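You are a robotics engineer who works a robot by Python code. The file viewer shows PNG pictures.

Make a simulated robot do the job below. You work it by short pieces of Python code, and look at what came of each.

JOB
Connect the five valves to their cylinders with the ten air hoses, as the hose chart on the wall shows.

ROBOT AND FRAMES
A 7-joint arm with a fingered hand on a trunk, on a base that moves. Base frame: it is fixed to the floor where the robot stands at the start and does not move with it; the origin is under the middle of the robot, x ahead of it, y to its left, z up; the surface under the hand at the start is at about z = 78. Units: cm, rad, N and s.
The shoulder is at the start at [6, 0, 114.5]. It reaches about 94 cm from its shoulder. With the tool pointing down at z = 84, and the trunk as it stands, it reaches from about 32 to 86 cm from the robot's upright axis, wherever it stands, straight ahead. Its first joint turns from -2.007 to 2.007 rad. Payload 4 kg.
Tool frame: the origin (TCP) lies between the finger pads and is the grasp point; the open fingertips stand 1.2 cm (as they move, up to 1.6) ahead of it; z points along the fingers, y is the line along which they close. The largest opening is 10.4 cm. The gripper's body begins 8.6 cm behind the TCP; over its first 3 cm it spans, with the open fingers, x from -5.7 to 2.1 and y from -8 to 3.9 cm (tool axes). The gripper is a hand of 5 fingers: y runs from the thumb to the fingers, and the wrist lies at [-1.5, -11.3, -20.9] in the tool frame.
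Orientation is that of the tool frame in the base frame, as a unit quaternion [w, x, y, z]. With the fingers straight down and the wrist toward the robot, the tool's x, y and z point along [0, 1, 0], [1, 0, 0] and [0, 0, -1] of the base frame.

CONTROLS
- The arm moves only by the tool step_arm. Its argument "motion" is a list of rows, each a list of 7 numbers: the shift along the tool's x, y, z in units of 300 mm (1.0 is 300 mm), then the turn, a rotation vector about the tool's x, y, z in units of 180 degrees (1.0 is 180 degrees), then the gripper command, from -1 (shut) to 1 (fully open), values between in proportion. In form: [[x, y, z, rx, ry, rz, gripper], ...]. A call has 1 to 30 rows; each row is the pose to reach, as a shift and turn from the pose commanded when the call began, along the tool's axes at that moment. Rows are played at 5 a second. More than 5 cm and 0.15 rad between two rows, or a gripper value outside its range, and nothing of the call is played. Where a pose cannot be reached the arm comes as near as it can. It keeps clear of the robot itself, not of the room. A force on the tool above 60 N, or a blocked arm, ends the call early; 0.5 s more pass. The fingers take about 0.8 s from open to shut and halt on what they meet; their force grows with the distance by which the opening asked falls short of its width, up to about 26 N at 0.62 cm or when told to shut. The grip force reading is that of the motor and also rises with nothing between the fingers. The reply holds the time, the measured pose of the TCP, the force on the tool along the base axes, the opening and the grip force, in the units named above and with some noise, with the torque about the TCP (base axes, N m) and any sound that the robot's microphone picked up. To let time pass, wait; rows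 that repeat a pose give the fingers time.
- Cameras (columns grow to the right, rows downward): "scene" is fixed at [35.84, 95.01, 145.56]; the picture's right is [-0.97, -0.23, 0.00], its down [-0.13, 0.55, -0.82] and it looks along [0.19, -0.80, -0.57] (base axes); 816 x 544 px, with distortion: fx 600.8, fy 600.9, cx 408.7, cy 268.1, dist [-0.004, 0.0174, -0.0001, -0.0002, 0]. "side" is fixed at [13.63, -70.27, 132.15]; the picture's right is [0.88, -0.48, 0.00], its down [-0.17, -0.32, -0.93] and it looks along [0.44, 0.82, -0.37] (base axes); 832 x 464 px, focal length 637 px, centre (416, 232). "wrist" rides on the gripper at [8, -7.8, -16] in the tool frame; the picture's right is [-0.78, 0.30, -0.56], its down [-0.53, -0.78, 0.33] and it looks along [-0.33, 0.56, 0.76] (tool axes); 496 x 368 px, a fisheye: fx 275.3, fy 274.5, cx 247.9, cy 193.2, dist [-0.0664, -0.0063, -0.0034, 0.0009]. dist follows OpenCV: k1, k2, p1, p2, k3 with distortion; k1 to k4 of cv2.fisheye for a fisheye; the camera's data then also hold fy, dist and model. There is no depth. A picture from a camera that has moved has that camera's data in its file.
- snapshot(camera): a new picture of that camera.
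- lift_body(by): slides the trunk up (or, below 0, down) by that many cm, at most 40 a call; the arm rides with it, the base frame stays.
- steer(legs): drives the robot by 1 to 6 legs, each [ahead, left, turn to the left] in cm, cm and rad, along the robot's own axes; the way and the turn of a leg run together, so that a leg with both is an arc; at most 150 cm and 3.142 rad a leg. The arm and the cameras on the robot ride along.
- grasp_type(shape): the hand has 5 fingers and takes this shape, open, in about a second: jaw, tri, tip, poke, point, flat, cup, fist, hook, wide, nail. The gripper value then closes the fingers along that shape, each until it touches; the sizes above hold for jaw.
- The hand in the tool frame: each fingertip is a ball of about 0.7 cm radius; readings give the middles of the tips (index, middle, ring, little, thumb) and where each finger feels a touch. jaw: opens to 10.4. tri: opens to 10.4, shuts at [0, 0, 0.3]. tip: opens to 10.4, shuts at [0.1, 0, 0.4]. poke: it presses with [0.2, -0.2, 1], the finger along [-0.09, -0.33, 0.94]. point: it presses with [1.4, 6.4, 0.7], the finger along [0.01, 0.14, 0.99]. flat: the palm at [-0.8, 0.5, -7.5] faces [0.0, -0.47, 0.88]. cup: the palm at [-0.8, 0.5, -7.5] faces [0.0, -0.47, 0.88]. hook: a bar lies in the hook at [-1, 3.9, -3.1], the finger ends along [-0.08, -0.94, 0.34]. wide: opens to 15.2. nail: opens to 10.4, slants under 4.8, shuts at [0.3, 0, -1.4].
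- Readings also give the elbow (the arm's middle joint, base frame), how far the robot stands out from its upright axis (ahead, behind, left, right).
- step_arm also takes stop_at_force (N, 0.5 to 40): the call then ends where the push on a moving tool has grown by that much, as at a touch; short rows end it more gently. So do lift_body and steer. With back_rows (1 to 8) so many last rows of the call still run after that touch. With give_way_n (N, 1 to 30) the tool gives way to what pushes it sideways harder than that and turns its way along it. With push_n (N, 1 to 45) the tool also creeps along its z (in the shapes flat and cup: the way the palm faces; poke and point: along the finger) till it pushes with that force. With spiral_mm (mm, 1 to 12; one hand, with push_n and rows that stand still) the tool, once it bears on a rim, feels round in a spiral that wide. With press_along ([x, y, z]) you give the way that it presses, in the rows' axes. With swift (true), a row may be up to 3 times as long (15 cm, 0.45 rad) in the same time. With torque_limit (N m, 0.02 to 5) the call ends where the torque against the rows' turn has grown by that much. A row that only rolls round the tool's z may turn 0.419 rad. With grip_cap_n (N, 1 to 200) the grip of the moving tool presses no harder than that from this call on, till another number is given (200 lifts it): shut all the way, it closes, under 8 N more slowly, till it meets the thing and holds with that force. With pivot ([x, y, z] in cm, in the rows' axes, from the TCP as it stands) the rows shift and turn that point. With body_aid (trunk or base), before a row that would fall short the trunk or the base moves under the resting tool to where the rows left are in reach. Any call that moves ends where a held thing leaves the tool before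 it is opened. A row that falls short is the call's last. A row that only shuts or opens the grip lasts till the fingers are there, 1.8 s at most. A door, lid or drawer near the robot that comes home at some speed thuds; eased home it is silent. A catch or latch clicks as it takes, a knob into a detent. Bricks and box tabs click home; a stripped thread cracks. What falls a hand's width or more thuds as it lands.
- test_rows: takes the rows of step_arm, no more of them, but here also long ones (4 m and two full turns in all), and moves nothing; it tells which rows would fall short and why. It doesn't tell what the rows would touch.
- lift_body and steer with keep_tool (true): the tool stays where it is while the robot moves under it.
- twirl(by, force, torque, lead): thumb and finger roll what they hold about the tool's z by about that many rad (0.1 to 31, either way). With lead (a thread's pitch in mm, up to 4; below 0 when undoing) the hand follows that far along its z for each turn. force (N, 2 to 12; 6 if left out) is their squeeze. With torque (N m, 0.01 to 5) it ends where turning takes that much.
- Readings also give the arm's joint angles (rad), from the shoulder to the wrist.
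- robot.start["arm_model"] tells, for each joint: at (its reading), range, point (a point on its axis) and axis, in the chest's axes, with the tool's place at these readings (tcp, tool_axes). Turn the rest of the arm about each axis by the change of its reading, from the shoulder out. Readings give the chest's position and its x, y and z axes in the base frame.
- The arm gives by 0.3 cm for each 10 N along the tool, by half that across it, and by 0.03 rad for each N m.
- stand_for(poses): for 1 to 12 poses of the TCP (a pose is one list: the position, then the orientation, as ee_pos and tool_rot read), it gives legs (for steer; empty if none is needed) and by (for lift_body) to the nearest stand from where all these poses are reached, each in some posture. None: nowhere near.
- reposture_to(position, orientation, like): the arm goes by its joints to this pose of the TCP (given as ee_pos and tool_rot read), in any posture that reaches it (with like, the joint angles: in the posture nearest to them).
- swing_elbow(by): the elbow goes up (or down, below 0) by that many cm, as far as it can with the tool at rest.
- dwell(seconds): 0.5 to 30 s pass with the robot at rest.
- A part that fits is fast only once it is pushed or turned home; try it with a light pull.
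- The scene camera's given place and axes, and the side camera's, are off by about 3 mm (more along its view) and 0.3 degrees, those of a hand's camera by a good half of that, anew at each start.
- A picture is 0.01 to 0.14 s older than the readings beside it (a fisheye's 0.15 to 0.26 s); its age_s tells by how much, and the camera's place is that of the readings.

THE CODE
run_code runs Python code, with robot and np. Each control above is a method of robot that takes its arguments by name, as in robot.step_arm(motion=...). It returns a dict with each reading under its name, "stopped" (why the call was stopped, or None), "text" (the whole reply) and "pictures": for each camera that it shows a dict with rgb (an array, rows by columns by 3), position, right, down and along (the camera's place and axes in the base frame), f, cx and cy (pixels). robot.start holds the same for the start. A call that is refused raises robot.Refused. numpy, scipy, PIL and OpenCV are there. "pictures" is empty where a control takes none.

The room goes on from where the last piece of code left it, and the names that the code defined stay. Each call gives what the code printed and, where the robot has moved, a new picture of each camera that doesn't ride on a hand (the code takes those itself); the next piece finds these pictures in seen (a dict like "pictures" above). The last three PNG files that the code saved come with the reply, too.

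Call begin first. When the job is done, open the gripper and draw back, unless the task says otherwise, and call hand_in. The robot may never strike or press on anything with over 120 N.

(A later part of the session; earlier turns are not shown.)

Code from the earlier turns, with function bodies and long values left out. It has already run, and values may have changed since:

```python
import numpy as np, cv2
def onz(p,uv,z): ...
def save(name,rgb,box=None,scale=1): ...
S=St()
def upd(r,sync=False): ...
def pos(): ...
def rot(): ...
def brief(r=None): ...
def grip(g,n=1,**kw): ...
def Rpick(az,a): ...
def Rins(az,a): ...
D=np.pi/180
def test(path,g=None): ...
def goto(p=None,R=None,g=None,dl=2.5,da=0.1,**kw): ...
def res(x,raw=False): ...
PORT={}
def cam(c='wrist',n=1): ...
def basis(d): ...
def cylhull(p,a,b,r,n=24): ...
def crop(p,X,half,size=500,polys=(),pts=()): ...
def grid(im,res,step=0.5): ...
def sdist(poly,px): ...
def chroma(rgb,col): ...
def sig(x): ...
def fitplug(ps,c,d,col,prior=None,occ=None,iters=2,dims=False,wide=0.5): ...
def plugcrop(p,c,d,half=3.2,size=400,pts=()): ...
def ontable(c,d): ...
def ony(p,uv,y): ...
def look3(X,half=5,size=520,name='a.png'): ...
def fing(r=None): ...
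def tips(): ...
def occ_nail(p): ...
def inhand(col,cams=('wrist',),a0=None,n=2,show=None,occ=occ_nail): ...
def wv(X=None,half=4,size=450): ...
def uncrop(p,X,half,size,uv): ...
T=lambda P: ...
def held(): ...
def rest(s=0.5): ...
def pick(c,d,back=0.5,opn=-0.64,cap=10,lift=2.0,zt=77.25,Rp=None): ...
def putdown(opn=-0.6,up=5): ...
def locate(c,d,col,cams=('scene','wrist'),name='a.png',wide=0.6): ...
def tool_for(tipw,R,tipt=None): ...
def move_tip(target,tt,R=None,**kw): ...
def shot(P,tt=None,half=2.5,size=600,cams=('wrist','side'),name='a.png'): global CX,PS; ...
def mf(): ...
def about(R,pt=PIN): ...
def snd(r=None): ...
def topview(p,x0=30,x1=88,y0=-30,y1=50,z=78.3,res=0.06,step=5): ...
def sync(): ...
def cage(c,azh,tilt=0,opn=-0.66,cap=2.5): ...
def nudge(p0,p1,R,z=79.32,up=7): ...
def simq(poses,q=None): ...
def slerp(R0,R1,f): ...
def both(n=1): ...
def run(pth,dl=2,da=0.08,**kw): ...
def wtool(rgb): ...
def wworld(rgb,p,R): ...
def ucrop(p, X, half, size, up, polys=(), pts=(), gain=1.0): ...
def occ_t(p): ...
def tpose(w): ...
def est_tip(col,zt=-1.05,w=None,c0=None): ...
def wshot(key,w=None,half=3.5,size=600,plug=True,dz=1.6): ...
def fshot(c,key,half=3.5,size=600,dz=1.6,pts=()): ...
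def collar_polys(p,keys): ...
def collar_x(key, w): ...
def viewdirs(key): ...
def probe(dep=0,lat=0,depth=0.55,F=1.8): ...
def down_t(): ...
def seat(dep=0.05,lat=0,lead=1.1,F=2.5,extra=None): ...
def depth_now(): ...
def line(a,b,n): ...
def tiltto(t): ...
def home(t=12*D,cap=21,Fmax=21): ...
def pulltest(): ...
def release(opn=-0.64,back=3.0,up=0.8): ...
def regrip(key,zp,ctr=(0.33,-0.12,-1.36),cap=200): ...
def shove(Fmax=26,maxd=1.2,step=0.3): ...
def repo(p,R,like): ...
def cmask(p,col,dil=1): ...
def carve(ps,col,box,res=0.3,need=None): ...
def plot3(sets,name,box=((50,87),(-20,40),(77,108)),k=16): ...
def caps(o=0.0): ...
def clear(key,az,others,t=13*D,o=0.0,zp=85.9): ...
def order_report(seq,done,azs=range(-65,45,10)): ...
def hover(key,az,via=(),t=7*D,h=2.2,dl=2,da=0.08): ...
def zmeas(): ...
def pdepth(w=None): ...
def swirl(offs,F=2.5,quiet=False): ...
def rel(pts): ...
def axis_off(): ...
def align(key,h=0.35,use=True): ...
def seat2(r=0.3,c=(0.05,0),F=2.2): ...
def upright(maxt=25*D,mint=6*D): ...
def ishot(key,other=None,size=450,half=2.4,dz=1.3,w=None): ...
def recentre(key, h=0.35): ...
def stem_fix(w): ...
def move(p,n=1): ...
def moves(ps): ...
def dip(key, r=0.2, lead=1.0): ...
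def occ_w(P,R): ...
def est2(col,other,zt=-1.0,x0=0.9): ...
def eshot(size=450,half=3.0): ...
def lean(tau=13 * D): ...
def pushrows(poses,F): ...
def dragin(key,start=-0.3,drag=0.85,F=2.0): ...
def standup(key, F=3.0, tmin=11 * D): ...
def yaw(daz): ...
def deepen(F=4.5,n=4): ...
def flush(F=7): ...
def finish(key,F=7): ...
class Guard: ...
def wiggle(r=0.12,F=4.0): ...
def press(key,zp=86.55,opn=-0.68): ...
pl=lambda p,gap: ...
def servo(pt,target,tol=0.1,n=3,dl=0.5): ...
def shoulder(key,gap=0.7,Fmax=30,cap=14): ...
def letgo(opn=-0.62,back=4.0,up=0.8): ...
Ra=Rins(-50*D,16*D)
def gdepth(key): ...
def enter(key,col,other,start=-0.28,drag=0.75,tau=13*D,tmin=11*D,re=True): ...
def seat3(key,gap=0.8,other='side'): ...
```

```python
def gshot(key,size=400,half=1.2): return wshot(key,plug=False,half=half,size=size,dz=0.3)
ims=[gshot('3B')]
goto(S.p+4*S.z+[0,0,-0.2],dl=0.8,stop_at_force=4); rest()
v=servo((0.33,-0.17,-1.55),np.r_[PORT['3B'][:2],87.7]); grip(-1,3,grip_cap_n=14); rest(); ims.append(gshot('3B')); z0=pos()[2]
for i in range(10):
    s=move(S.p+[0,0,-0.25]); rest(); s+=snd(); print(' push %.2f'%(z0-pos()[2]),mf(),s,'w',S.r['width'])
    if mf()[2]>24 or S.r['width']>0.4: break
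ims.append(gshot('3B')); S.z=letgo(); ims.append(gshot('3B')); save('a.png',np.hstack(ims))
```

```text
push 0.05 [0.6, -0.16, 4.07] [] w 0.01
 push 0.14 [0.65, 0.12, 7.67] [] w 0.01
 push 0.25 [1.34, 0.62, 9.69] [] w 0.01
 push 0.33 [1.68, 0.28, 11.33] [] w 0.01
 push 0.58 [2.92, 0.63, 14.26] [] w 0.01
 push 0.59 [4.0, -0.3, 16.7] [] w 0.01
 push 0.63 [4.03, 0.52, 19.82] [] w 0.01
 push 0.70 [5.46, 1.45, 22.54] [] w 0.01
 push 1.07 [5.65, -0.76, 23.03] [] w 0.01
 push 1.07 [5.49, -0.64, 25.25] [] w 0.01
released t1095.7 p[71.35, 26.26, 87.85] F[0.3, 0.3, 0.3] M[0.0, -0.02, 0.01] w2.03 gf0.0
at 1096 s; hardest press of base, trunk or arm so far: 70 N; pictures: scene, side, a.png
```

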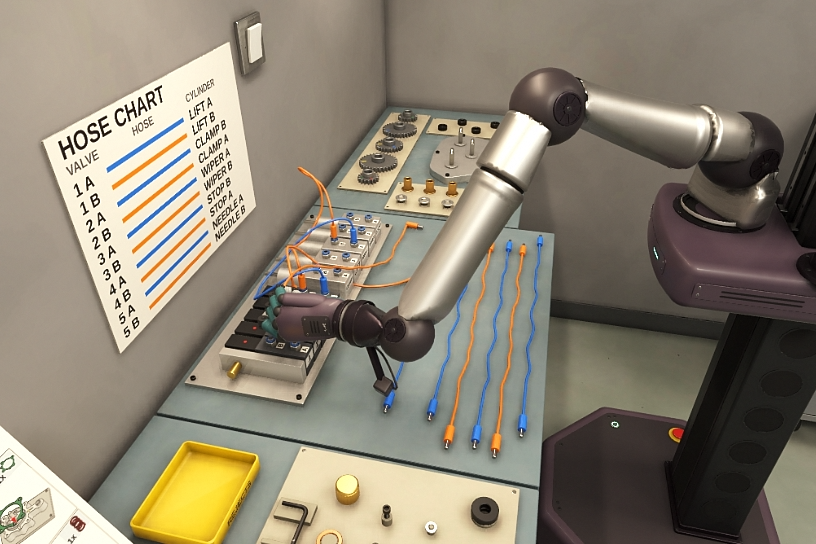

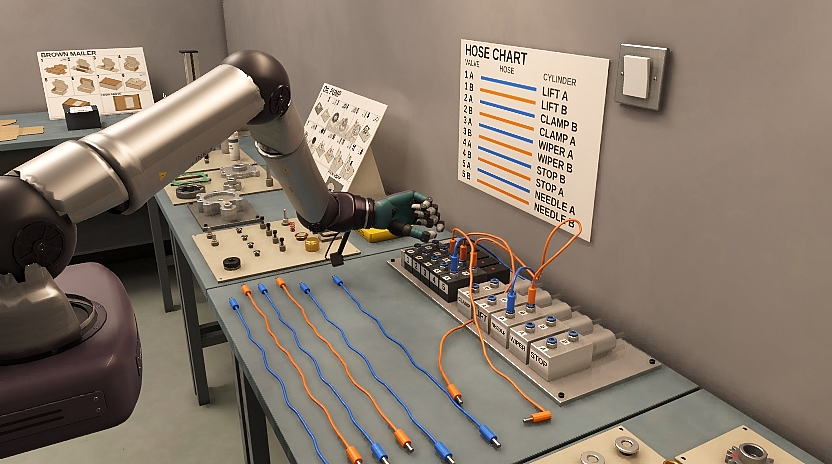

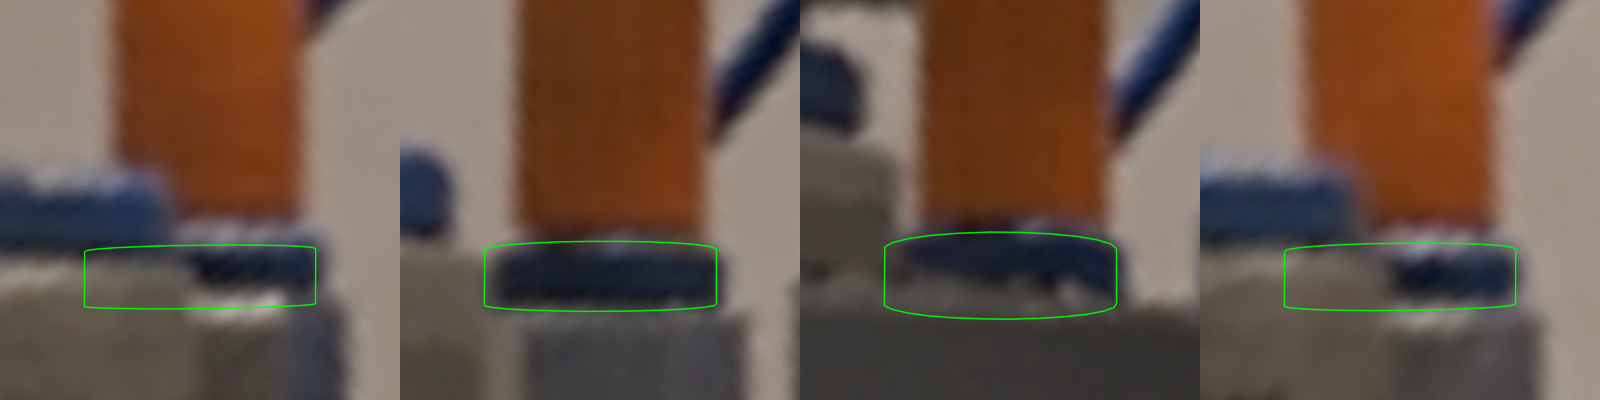

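```python
goto(S.p-3*S.z+[0,0,5])
R2=Rpick(180*D,0)
ok=run([(np.array([60,25,103.]),Rins(-20*D,25*D)),(np.array([57,5,104.]),Rins(60*D,60*D)),(np.array([58,-12,98.]),Rpick(140*D,0)),(np.array([59.5,-16.5,88.]),R2)]); rest(); print(ok,S.r['joint angles'])
sd=cam('side',2); X=onz(sd,(540,416),78.5); print(X)
c,d=locate(np.array(X),np.array([-1,0.1,0]),'o',cams=('side','wrist'),wide=1.2)
```

```text
True [0.883, 1.292, 1.012, 0.995, -0.356, 1.379, -1.784]
[ 61.125 -16.833  78.5  ]
plug [ 61.122 -16.77   78.484] [-0.991  0.135 -0.021] az 172 q 0.20
at 1111 s; hardest press of base, trunk or arm so far: 70 N; pictures: scene, side, a.png
```

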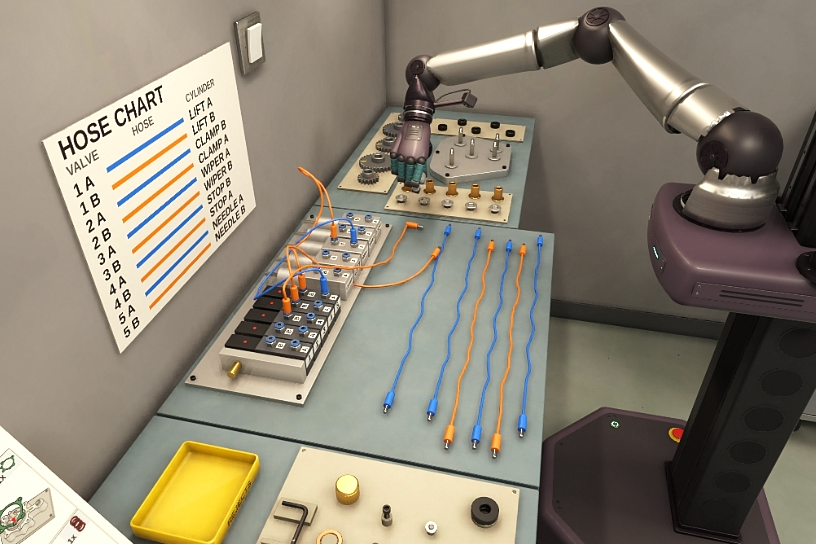

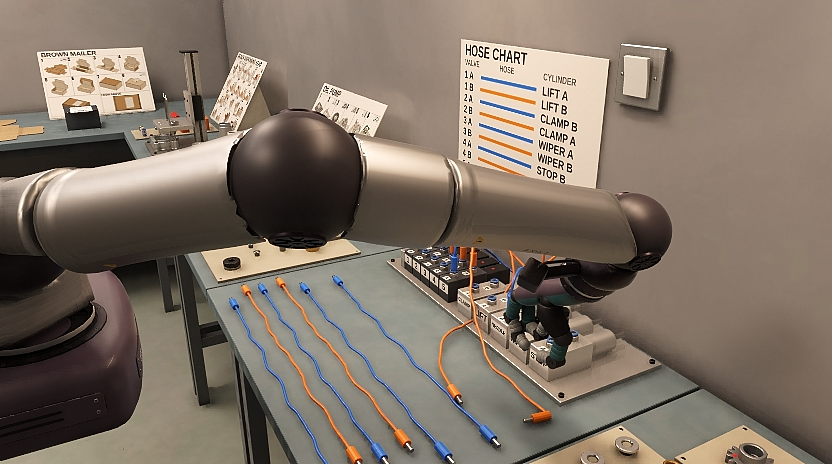

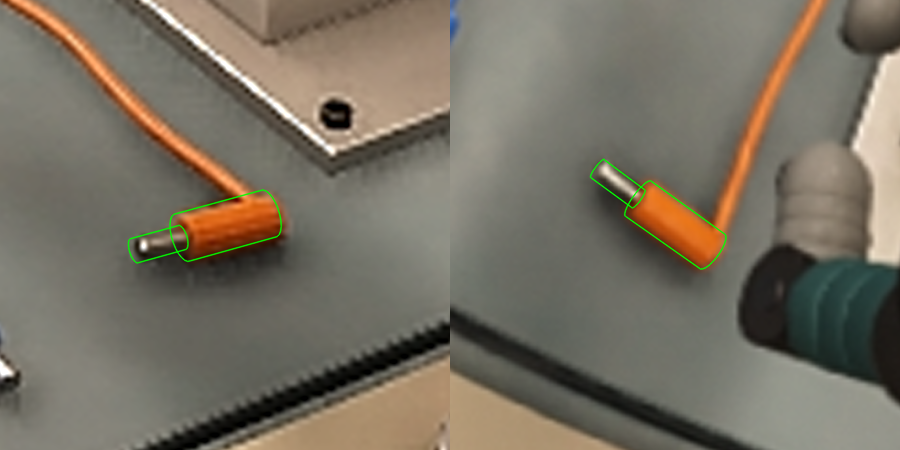

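```python
ok=pick(c,d,back=0.3,opn=-0.66); print(ok,S.r['joint angles'])
save('b.png',crop(cam(n=2),pos()+rot()@np.array([1.5,0,-1.2]),4,500))
```

```text
!! follow ended: ep 0.63 er 0.009 t1117.0 p[61.82, -16.61, 77.5] F[0.5, 0.5, 1.9] M[0.06, 0.03, 0.03] w1.71 gf0.2 STOP stopped in row 8: the force on the tool changed by as much as was asked; the commanded pose now lies on the row's line, as far along as the tool got
down t1117.0 p[61.82, -16.61, 77.5] F[0.5, 0.5, 1.9] M[0.06, 0.03, 0.03] w1.71 gf0.2 STOP stopped in row 8: the force on the tool changed by as much as was asked; the commanded pose now lies on the row's line, as far along as the tool got tips [0.3, 1.64, -1.36] [0.28, -1.67, -1.52] touch None
shut t1118.6 p[61.81, -16.65, 77.49] F[1.0, 0.0, 2.2] M[0.03, 0.01, 0.0] w0.92 gf5.1  tips [0.41, 1.08, -1.37] [0.23, -1.37, -1.63] touch [[0.65, 0.58, -1.29], None, None, None, [0.0, -0.83, -1.25]]
up t1120.6 p[61.76, -16.68, 79.48] F[-0.5, 0.8, -0.9] M[0.0, 0.01, 0.0] w0.67 gf5.1  tips [0.37, 0.86, -1.42] [0.24, -1.26, -1.49] touch [[0.24, 0.38, -1.12], None, None, None, [0.1, -0.7, -1.05]]
True [0.841, 1.429, 0.944, 0.925, -0.353, 1.216, -1.761]
at 1121 s; hardest press of base, trunk or arm so far: 70 N; pictures: scene, side, b.png
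```

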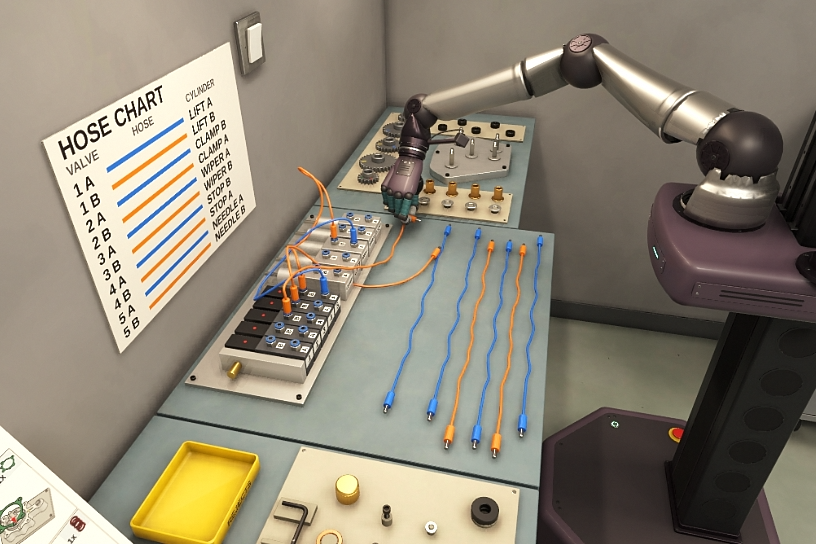

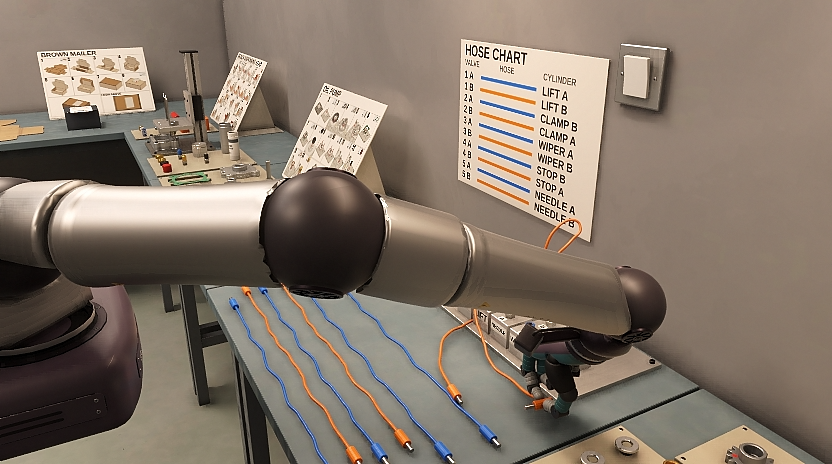

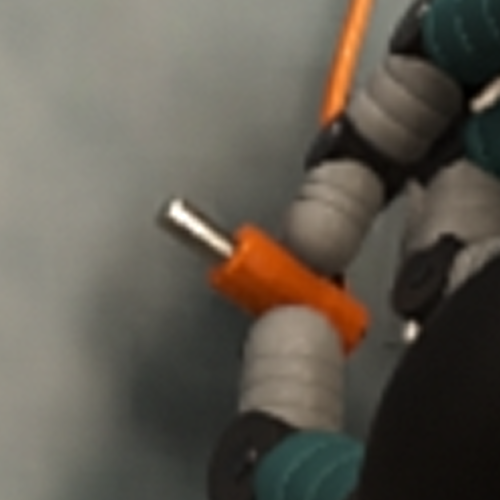

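```python
grip(-1,3,grip_cap_n=10); print(brief(),fing())
via=[(np.array([61,-13,87.]),Rpick(172*D,0)),(np.array([61,-7,98.]),Rins(130*D,70*D)),(np.array([64,-4,103.]),Rins(75*D,40*D)),(np.array([69,-4,104.]),Rins(28*D,17*D))]
Rt=Rins(28*D,15*D); pt=tool_for(PORT['WB']+[0,0,2.5],Rt)
print(test(via+[(pt,Rt),(pt-[0,0,4],Rt)])['text'][:200])
ok=run(via); rest(); print(ok,brief(),fing(),S.r['joint angles'])
save('a.png',topview(cam('scene',3),45,87,-45,-5,res=0.05))
```

```text
t1121.3 p[61.76, -16.68, 79.47] F[0.5, -0.8, 0.2] M[0.01, 0.02, 0.02] w0.67 gf4.2  tips [0.37, 0.86, -1.42] [0.24, -1.26, -1.49] touch [[0.26, 0.36, -1.11], None, None, None, [0.12, -0.63, -1.14]]
would fall short: row 2, 3 (row 2: joint 6 at its end (1 is at the shoulder); short by 7.0 cm and 1.344 rad; another posture of the arm reaches the last pose; with body_aid the robot looks for a place
REFUSED would fall short: row 2, 3 (row 2: joint 6 at its end (1 is at the shoulder); short by 7.0 cm and 1.344 rad; another posture of the arm reaches the last pose; with body_aid the robot looks for a place from which the rows are in reach)
fingertips at the last pose, as now bent (base frame): [[67.2, -3.9, 104.1], [64.5, -6.7, 106.5], [64.4, -7.0, 108.3], [64.4, -7.2, 109.5], [68.2, -5.9, 104.3]]
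False t1121.8 p[61.76, -16.68, 79.47] F[-1.2, -0.7, -0.9] M[0.01, -0.02, -0.04] w0.67 gf4.3  tips [0.37, 0.86, -1.42] [0.24, -1.26, -1.49] touch [[0.32, 0.38, -1.1], None, None, None, [0.12, -0.7, -1.14]] [0.841, 1.429, 0.944, 0.925, -0.353, 1.216, -1.761]
at 1122 s; hardest press of base, trunk or arm so far: 70 N; pictures: scene, side, a.png
```

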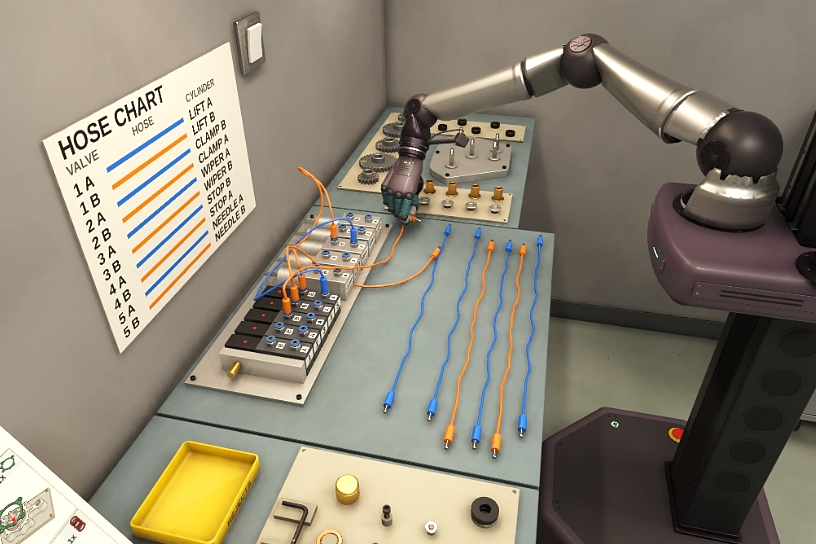

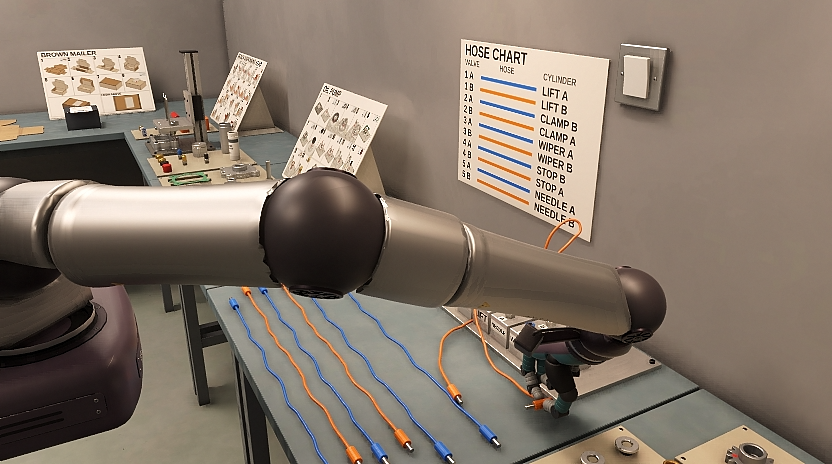

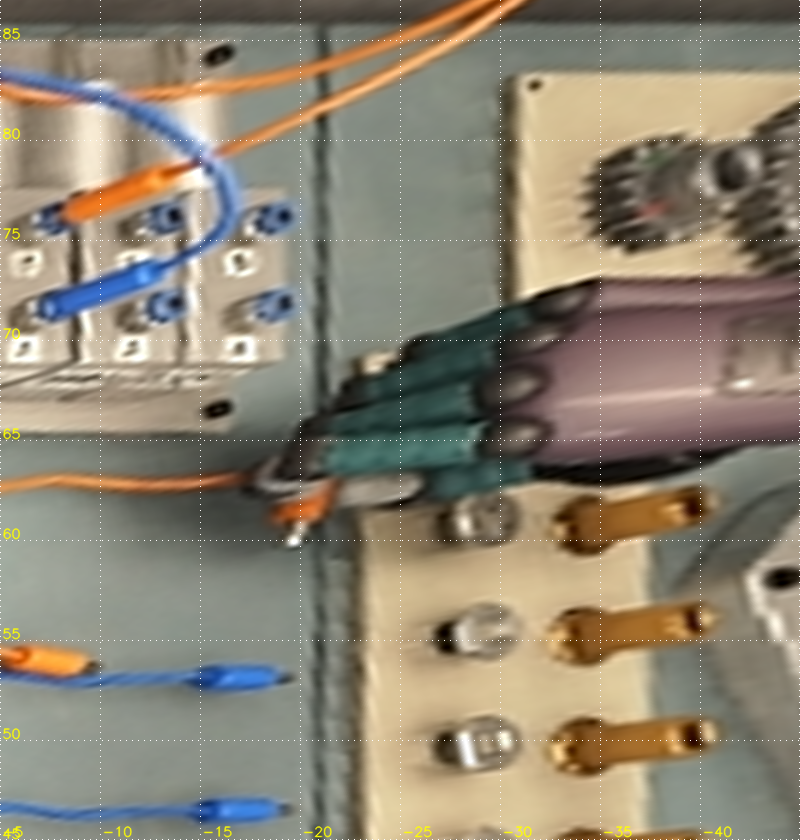

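```python
upd(robot.swing_elbow(by=10)); sync(); print(S.r['joint angles'],S.r['elbow'])
run([(np.array([62.5,-14.5,79.0]),S.R),(np.array([62,-13.5,78.0]),S.R),(np.array([57.9,-13.5,77.8]),S.R)],dl=0.8); print(brief(),fing())
putdown(opn=-0.62,up=7); print(brief())
c,d=locate(np.array([57.3,-13.45,78.5]),np.array([-1,0.13,0]),'o',cams=('side','wrist'),wide=1.0)
```

```text
[0.621, 1.262, 0.344, 0.927, 0.3, 1.211, -2.047] [32.83, -19.53, 119.09]
t1126.5 p[57.88, -13.58, 77.78] F[0.0, -0.7, -0.3] M[0.01, 0.0, -0.01] w0.67 gf4.2  tips [0.37, 0.86, -1.42] [0.28, -1.31, -1.48] touch [[0.33, 0.41, -1.08], None, None, None, [0.13, -0.73, -1.09]]
!! follow ended: ep 0.57 er 0.000 t1127.6 p[57.83, -13.5, 77.67] F[0.0, 0.5, 2.2] M[0.06, 0.01, 0.0] w0.56 gf6.2 STOP stopped in row 2: the force on the tool changed by as much as was asked; the commanded pose now lies on the row's line, as far along as the tool got
t1131.8 p[58.01, -13.66, 84.58] F[0.4, 0.8, 0.1] M[0.04, 0.01, 0.03] w2.04 gf0.1 
plug [ 57.339 -14.818  78.522] [-0.995  0.104 -0.007] az 174 q 0.21
at 1132 s; hardest press of base, trunk or arm so far: 70 N; pictures: scene, side, a.png
```

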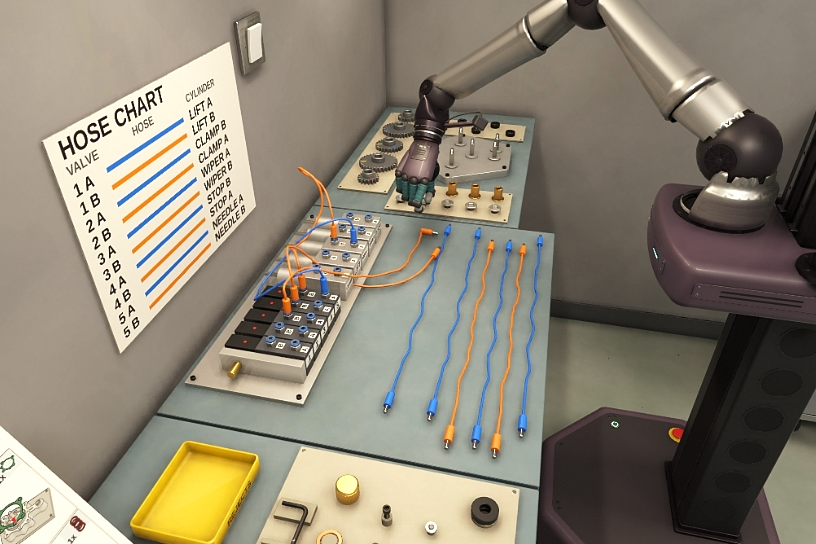

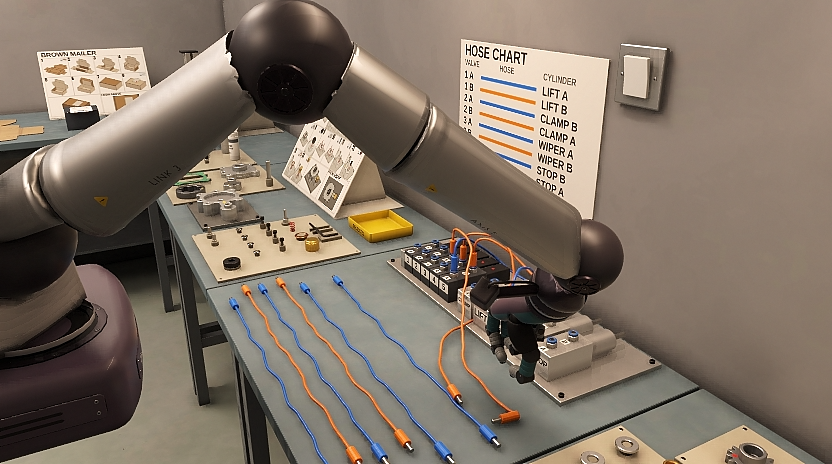

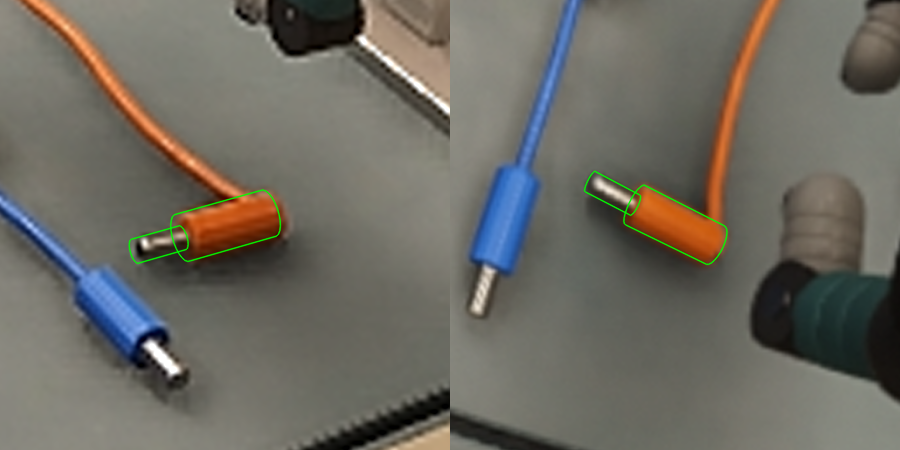

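```python
az0=np.arctan2(d[1],d[0])-np.pi; Rp=Rpick(az0,0)
ok=run([(np.array([57,-10,93.]),Rpick(120*D,0)),(np.array([57,-10,93.]),Rpick(50*D,0)),(np.array([57,-14.8,85.]),Rp)]); print(ok,S.r['joint angles'])
rear=c-1.25*d
if ok:
    ok=pick(c,-d,back=0.15,opn=-0.66,cap=6,lift=0.3,Rp=Rp); print(ok,S.r['joint angles'])
    save('b.png',crop(cam(n=2),pos()+rot()@np.array([0.5,0,-1.2]),4,500))
```

```text
True [-0.658, 1.389, -1.304, 1.52, 0.777, 0.953, 1.122]
down t1148.9 p[56.88, -14.96, 77.37] F[-0.3, -0.8, 1.6] M[-0.05, -0.03, -0.01] w1.79 gf0.0  tips [0.32, 1.65, -1.42] [0.27, -1.62, -1.52] touch [[0.67, 1.5, -0.7], None, None, None, None]
shut t1150.2 p[56.89, -14.68, 77.14] F[-0.5, -0.8, 1.4] M[-0.04, 0.01, -0.01] w1.02 gf4.9  tips [0.43, 1.11, -1.49] [0.18, -1.25, -1.58] touch [[0.48, 1.07, -1.11], None, None, None, [0.3, -0.62, -1.55]]
up t1151.5 p[56.9, -14.86, 77.39] F[0.2, -0.5, 0.1] M[0.03, -0.02, -0.01] w0.79 gf6.3  tips [0.41, 1.03, -1.4] [0.29, -1.2, -1.51] touch [[0.4, 0.47, -1.3], None, None, None, [0.23, -0.74, -1.38]]
True [-0.634, 1.513, -1.21, 1.492, 0.846, 0.857, 1.18]
at 1152 s; hardest press of base, trunk or arm so far: 70 N; pictures: scene, side, b.png
```

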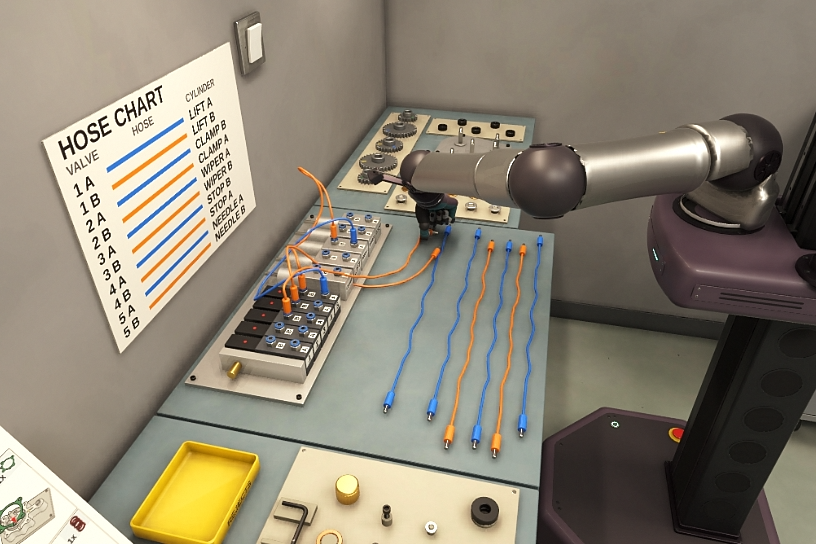

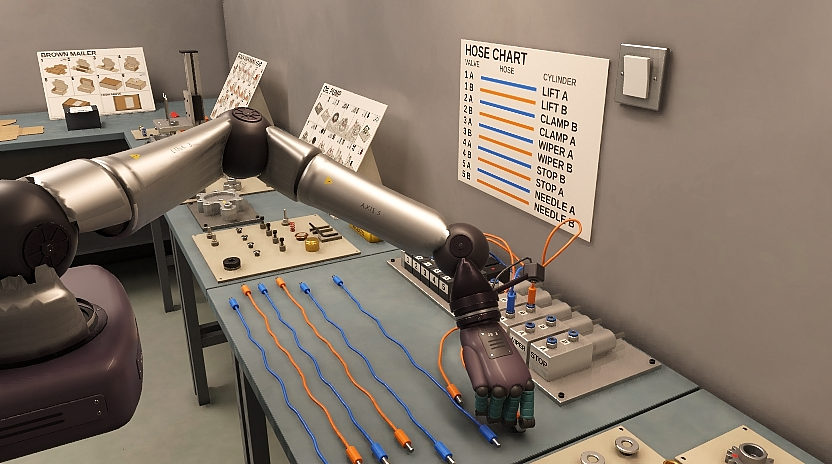

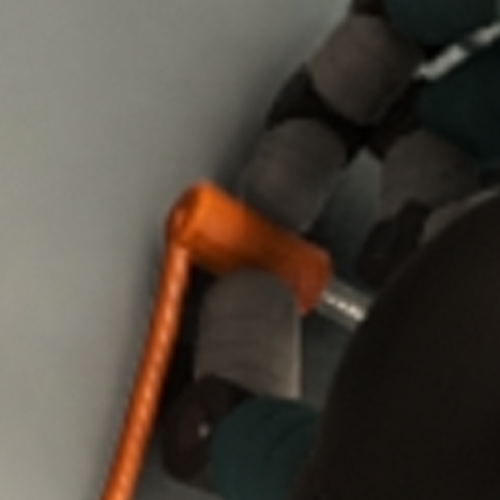

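```python
rt=np.array([0.33+1.4,-0.15,-1.3]); piv=S.p+S.R@rt+[0,0,0.6]
ps=[]
for k in range(0,7):
    Ri=Rpick(az0+k/6*98*D,0); ps.append((piv+np.array([0.2,0,0])*k/6-Ri@rt,Ri))
ps.append((ps[-1][0]+[0,-1.0,0],ps[-1][1]))
ok=run(ps,dl=1); rest(); print(ok,brief(),fing(),S.r['joint angles']); a=crop(cam(n=2),pos()+rot()@np.array([0.5,0,-1.2]),5,450)
putdown(opn=-0.62,up=7); print(brief())
c,d=locate(np.array([58.9,-16.8,78.5]),np.array([0,-1.,0]),'o',cams=('side','wrist'),wide=1.2); save('b.png',a)
```

```text
True t1158.5 p[58.87, -17.43, 77.94] F[-0.1, -0.7, -0.1] M[0.02, 0.0, -0.02] w0.72 gf6.0  tips [0.33, 0.87, -1.41] [0.43, -1.36, -1.53] touch [[0.43, 0.58, -1.14], None, None, None, [0.38, -0.71, -1.37]] [0.773, 1.005, 0.447, 1.676, -0.262, -0.024, -0.391]
!! follow ended: ep 0.32 er 0.010 t1160.0 p[58.92, -17.5, 77.4] F[-0.6, -0.5, 0.1] M[0.01, 0.0, 0.0] w0.69 gf5.8 STOP stopped in row 2: the force on the tool changed by as much as was asked; the commanded pose now lies on the row's line, as far along as the tool got
t1163.8 p[58.76, -17.52, 84.36] F[-0.4, 0.0, -0.1] M[0.02, 0.0, 0.0] w2.03 gf0.1 
plug [ 58.644 -16.963  78.563] [ 0.025 -1.    -0.007] az -89 q 0.10
at 1164 s; hardest press of base, trunk or arm so far: 70 N; pictures: scene, side, a.png, b.png
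```

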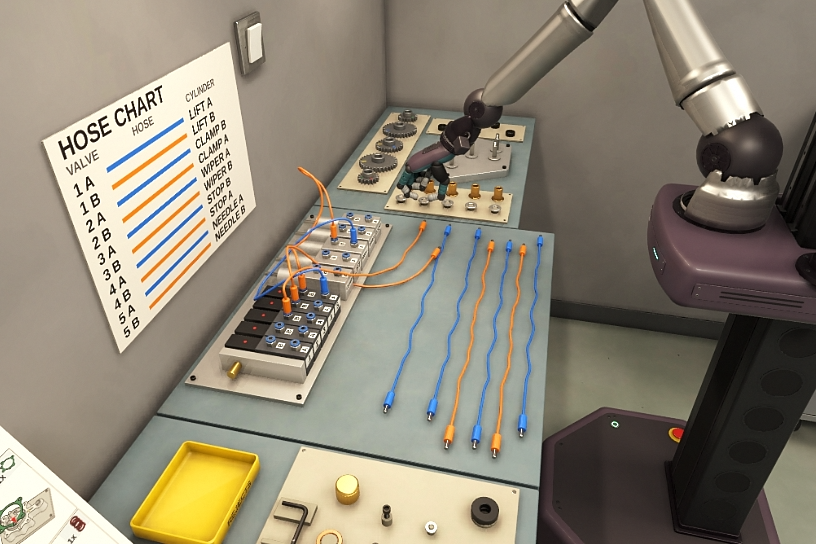

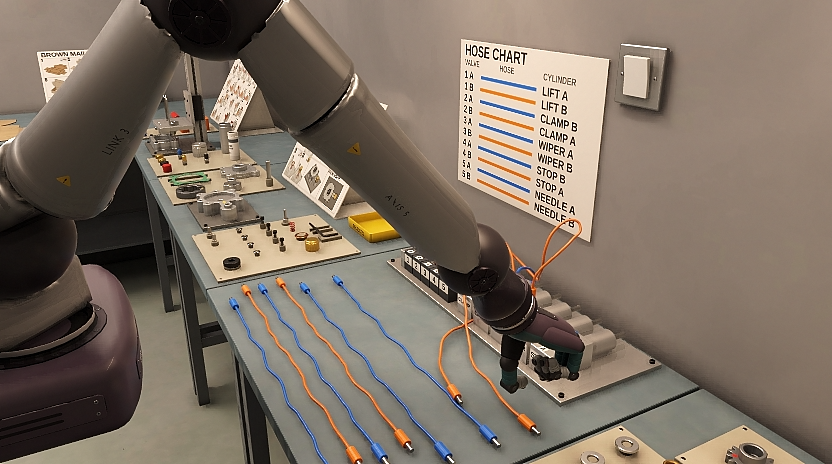

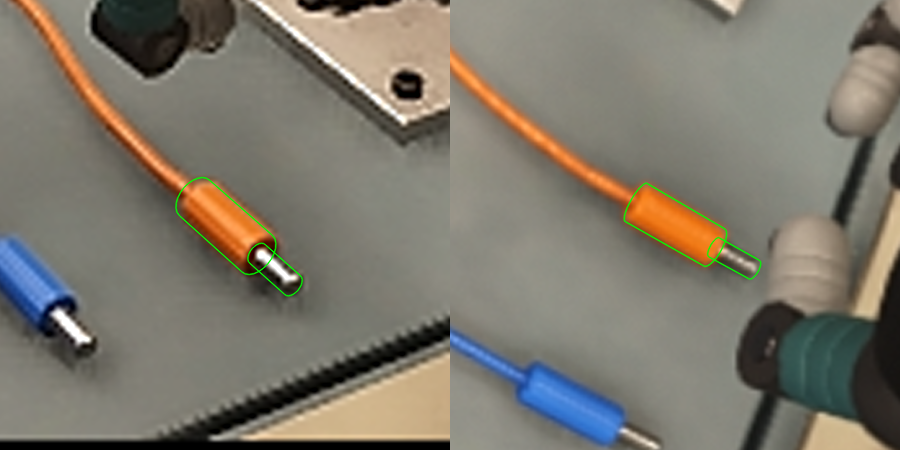

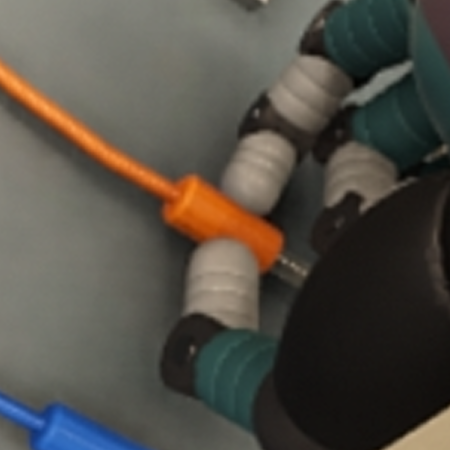

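```python
R3=Rpick(-89*D,0)
pre=[(np.array([55,-14,93.]),Rpick(60*D,0)),(np.array([53,-14,93.]),Rpick(-10*D,0)),(np.array([55,-16,90.]),Rpick(-60*D,0)),(np.array([58.6,-16.2,84.]),R3)]
Rt=Rins(28*D,15*D); pt=tool_for(PORT['WB']+[0,0,2.5],Rt)
post=[(np.array([57,-12,88.]),R3),(np.array([57,-7,98.]),slerp(R3,Rt,0.4)),(np.array([63,-5,103.]),slerp(R3,Rt,0.8)),(np.array([69,-5,103.]),Rt)]
print(test(pre+[(np.array([58.6,-16.2,77.]),R3)]+post+[(pt,Rt),(pt-[0,0,4],Rt)])['text'][:300])
ok=run(pre); print(ok,S.r['joint angles'],S.r['elbow'])
```

```text
every row is in reach
fingertips at the last pose, as now bent (base frame): [[72.2, -2.4, 85.7], [70.6, -5.6, 87.7], [70.4, -6.1, 89.5], [70.2, -6.3, 90.8], [73.7, -5.5, 85.8]]
True [-0.101, 1.454, -1.096, 0.73, 0.775, 1.89, 2.553] [40.68, 3.44, 112.76]
at 1173 s; hardest press of base, trunk or arm so far: 70 N; pictures: scene, side
```

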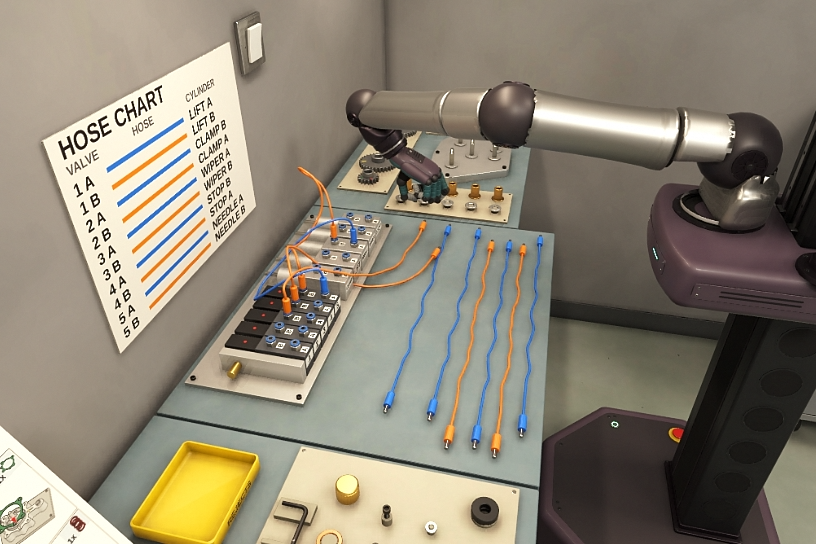

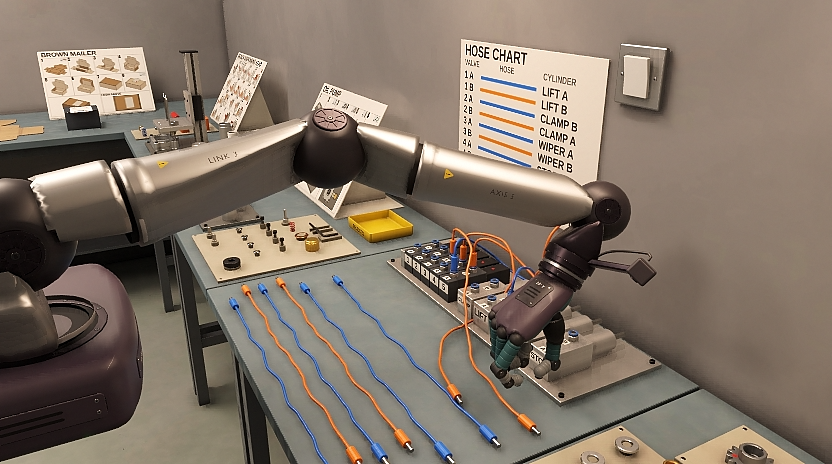

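```python
upd(robot.swing_elbow(by=6)); sync(); print(S.r['joint angles'],S.r['elbow'])
c,d=locate(c,d,'o',cams=('scene','wrist'),name=None)
ok=pick(c,d,back=0.55,opn=-0.66); print(ok,S.r['joint angles'])
if ok and S.r['gripper_force']>8:
    ok=run(post); rest(); print(ok,brief(),fing(),S.r['joint angles'])
```

```text
[0.049, 1.297, -0.503, 0.733, 0.258, 1.787, 2.744] [39.92, -1.91, 117.76]
plug [ 58.602 -17.187  78.529] [ 0.003 -1.    -0.013] az -90 q 0.11
!! follow ended: ep 0.49 er 0.006 t1180.9 p[58.48, -16.05, 77.31] F[0.6, 1.0, 0.0] M[-0.02, 0.03, 0.0] w1.75 gf0.0 STOP stopped in row 8: the force on the tool changed by as much as was asked; the commanded pose now lies on the row's line, as far along as the tool got
down t1180.9 p[58.48, -16.05, 77.31] F[0.6, 1.0, 0.0] M[-0.02, 0.03, 0.0] w1.75 gf0.0 STOP stopped in row 8: the force on the tool changed by as much as was asked; the commanded pose now lies on the row's line, as far along as the tool got tips [0.33, 1.57, -1.41] [0.39, -1.72, -1.46] touch [[0.71, 1.21, -0.65], None, None, None, None]
shut t1182.4 p[58.47, -16.07, 77.33] F[0.1, 0.0, -0.2] M[-0.01, -0.03, -0.01] w0.74 gf4.9  tips [0.37, 0.98, -1.46] [0.27, -1.27, -1.55] touch [[0.46, 0.57, -1.2], None, None, None, [0.35, -0.75, -1.41]]
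up t1184.3 p[58.56, -16.2, 79.25] F[0.1, 1.6, -0.9] M[-0.04, 0.0, 0.0] w0.67 gf10.0  tips [0.45, 0.95, -1.31] [0.23, -1.17, -1.56] touch [[0.31, 0.38, -1.19], None, None, None, [0.25, -0.69, -1.42]]
True [0.063, 1.381, -0.485, 0.705, 0.286, 1.735, 2.772]
True t1190.9 p[68.86, -5.23, 103.01] F[-0.6, 0.1, -0.6] M[0.0, -0.01, -0.01] w0.56 gf10.2  tips [0.42, 0.92, -1.35] [0.27, -1.15, -1.51] touch [[0.23, 0.44, -1.08], None, None, None, [0.44, -0.52, -1.27]] [0.393, 0.908, -0.105, 1.279, 1.45, 1.531, 2.686]
at 1191 s; hardest press of base, trunk or arm so far: 70 N; pictures: scene, side
```

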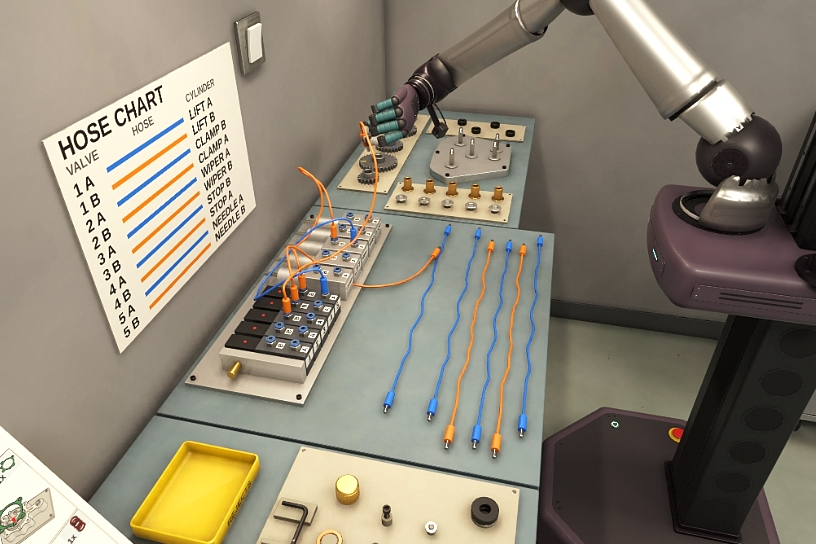

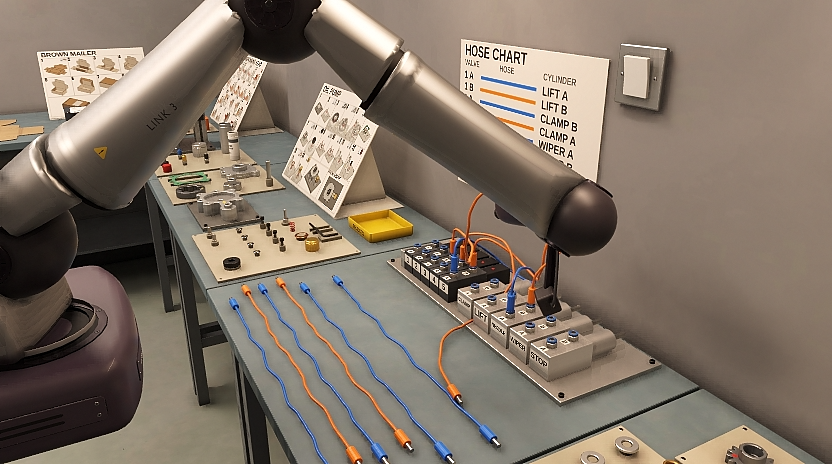

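```python
Ra=Rins(20*D,17*D)
ok=run([(np.array([72,-2,108.]),Ra),(np.array([79,-1,107.]),Ra),(np.array([80,-5,102.]),Ra)],dl=1.5); rest(); print(ok,brief(),fing(),S.r['joint angles'])
save('a.png',cam(n=2)['rgb']); save('b.png',crop(cam('scene',2),[73,8,90],24,700))
```

```text
True t1195.0 p[79.72, -5.19, 102.04] F[-0.1, 0.8, 0.0] M[0.02, -0.01, 0.01] w0.60 gf10.1  tips [0.36, 0.83, -1.36] [0.31, -1.04, -1.53] touch [[0.28, 0.46, -1.23], None, None, None, [0.3, -0.71, -1.44]] [0.326, 1.108, -0.087, 0.887, 1.504, 1.342, 2.937]
at 1195 s; hardest press of base, trunk or arm so far: 70 N; pictures: scene, side, a.png, b.png
```

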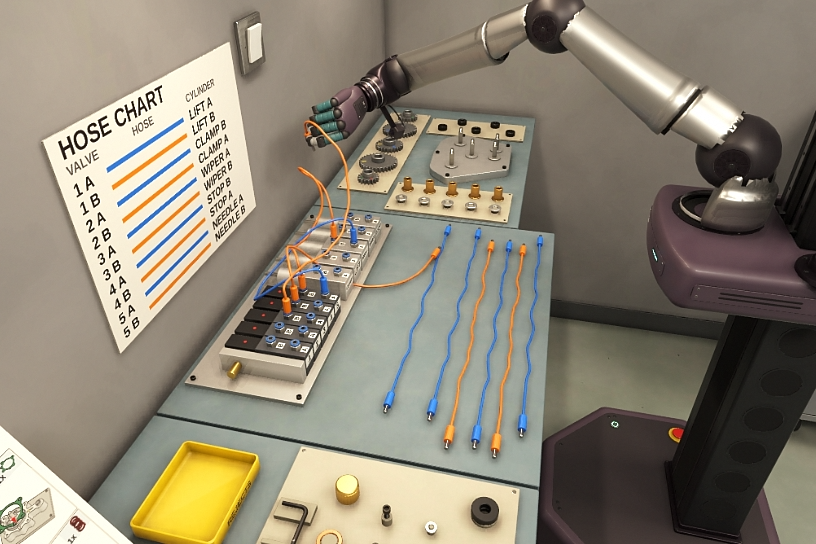

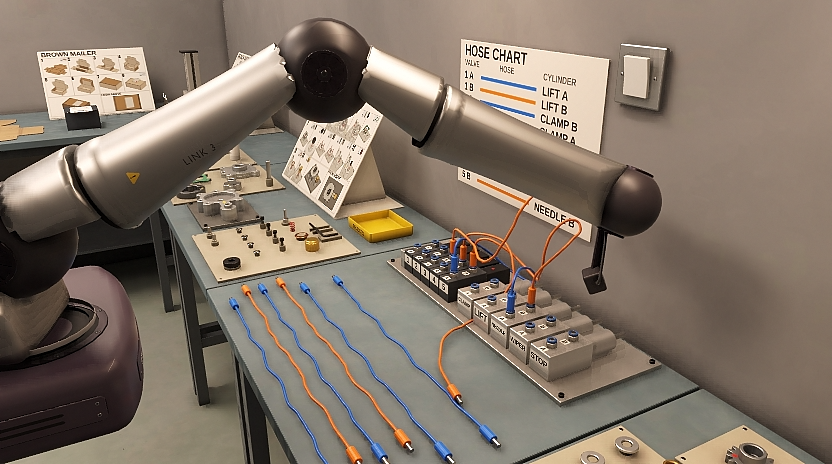

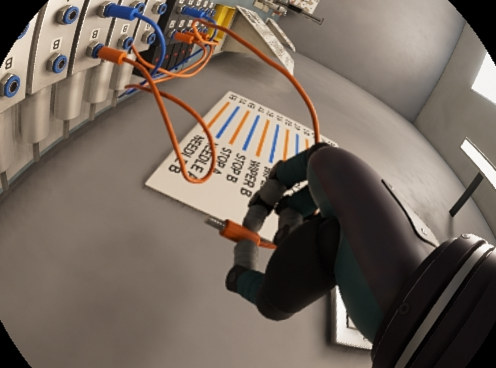

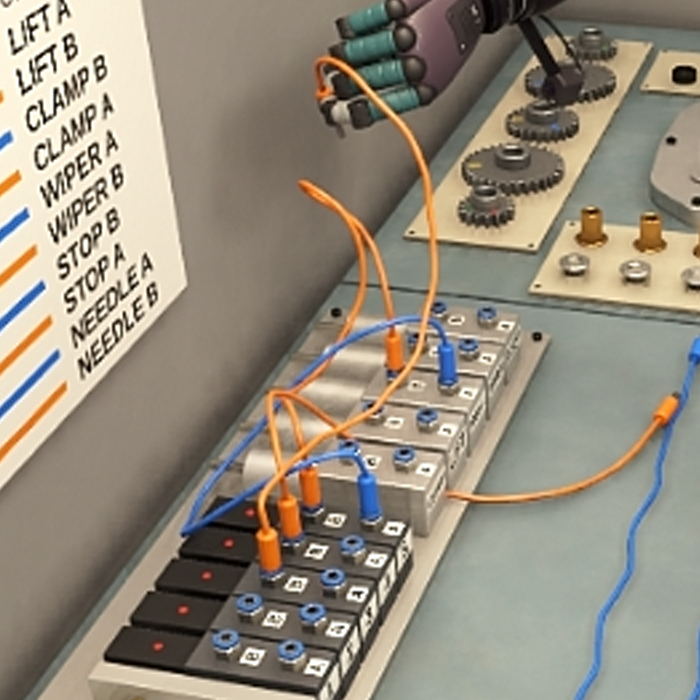

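```python
Ra=Rins(25*D,30*D)
ok=run([(np.array([80,-5,107.]),Ra),(np.array([82,-8,109.]),Ra)],dl=1.0,stop_at_force=2.0); rest(); print(ok,brief(),mf(),fing(),S.r['joint angles'])
save('a.png',cam(n=2)['rgb']); save('b.png',crop(cam('scene',2),[75,8,95],24,700))
```

```text
REFUSED would fall short: row 1, 2 (row 1: joint 7 at its end (1 is at the shoulder); short by 4.3 cm and 0.209 rad; the last pose is in reach with the trunk moved by 10.0 cm; with body_aid the robot looks for a place from which the rows are in reach)
fingertips at the last pose, as now bent (base frame): [[80.2, -8.0, 109.4], [77.8, -10.5, 112.7], [78.0, -10.5, 114.5], [78.2, -10.5, 115.8], [81.0, -9.8, 109.5]]
False t1195.5 p[79.72, -5.18, 102.05] F[0.1, 0.1, -0.4] M[0.01, 0.02, -0.02] w0.60 gf9.9  [0.16, -0.24, 0.35] tips [0.36, 0.83, -1.36] [0.31, -1.04, -1.53] touch [[0.26, 0.52, -1.22], None, None, None, [0.34, -0.59, -1.35]] [0.326, 1.108, -0.087, 0.887, 1.504, 1.342, 2.937]
at 1196 s; hardest press of base, trunk or arm so far: 70 N; pictures: scene, side, a.png, b.png
```

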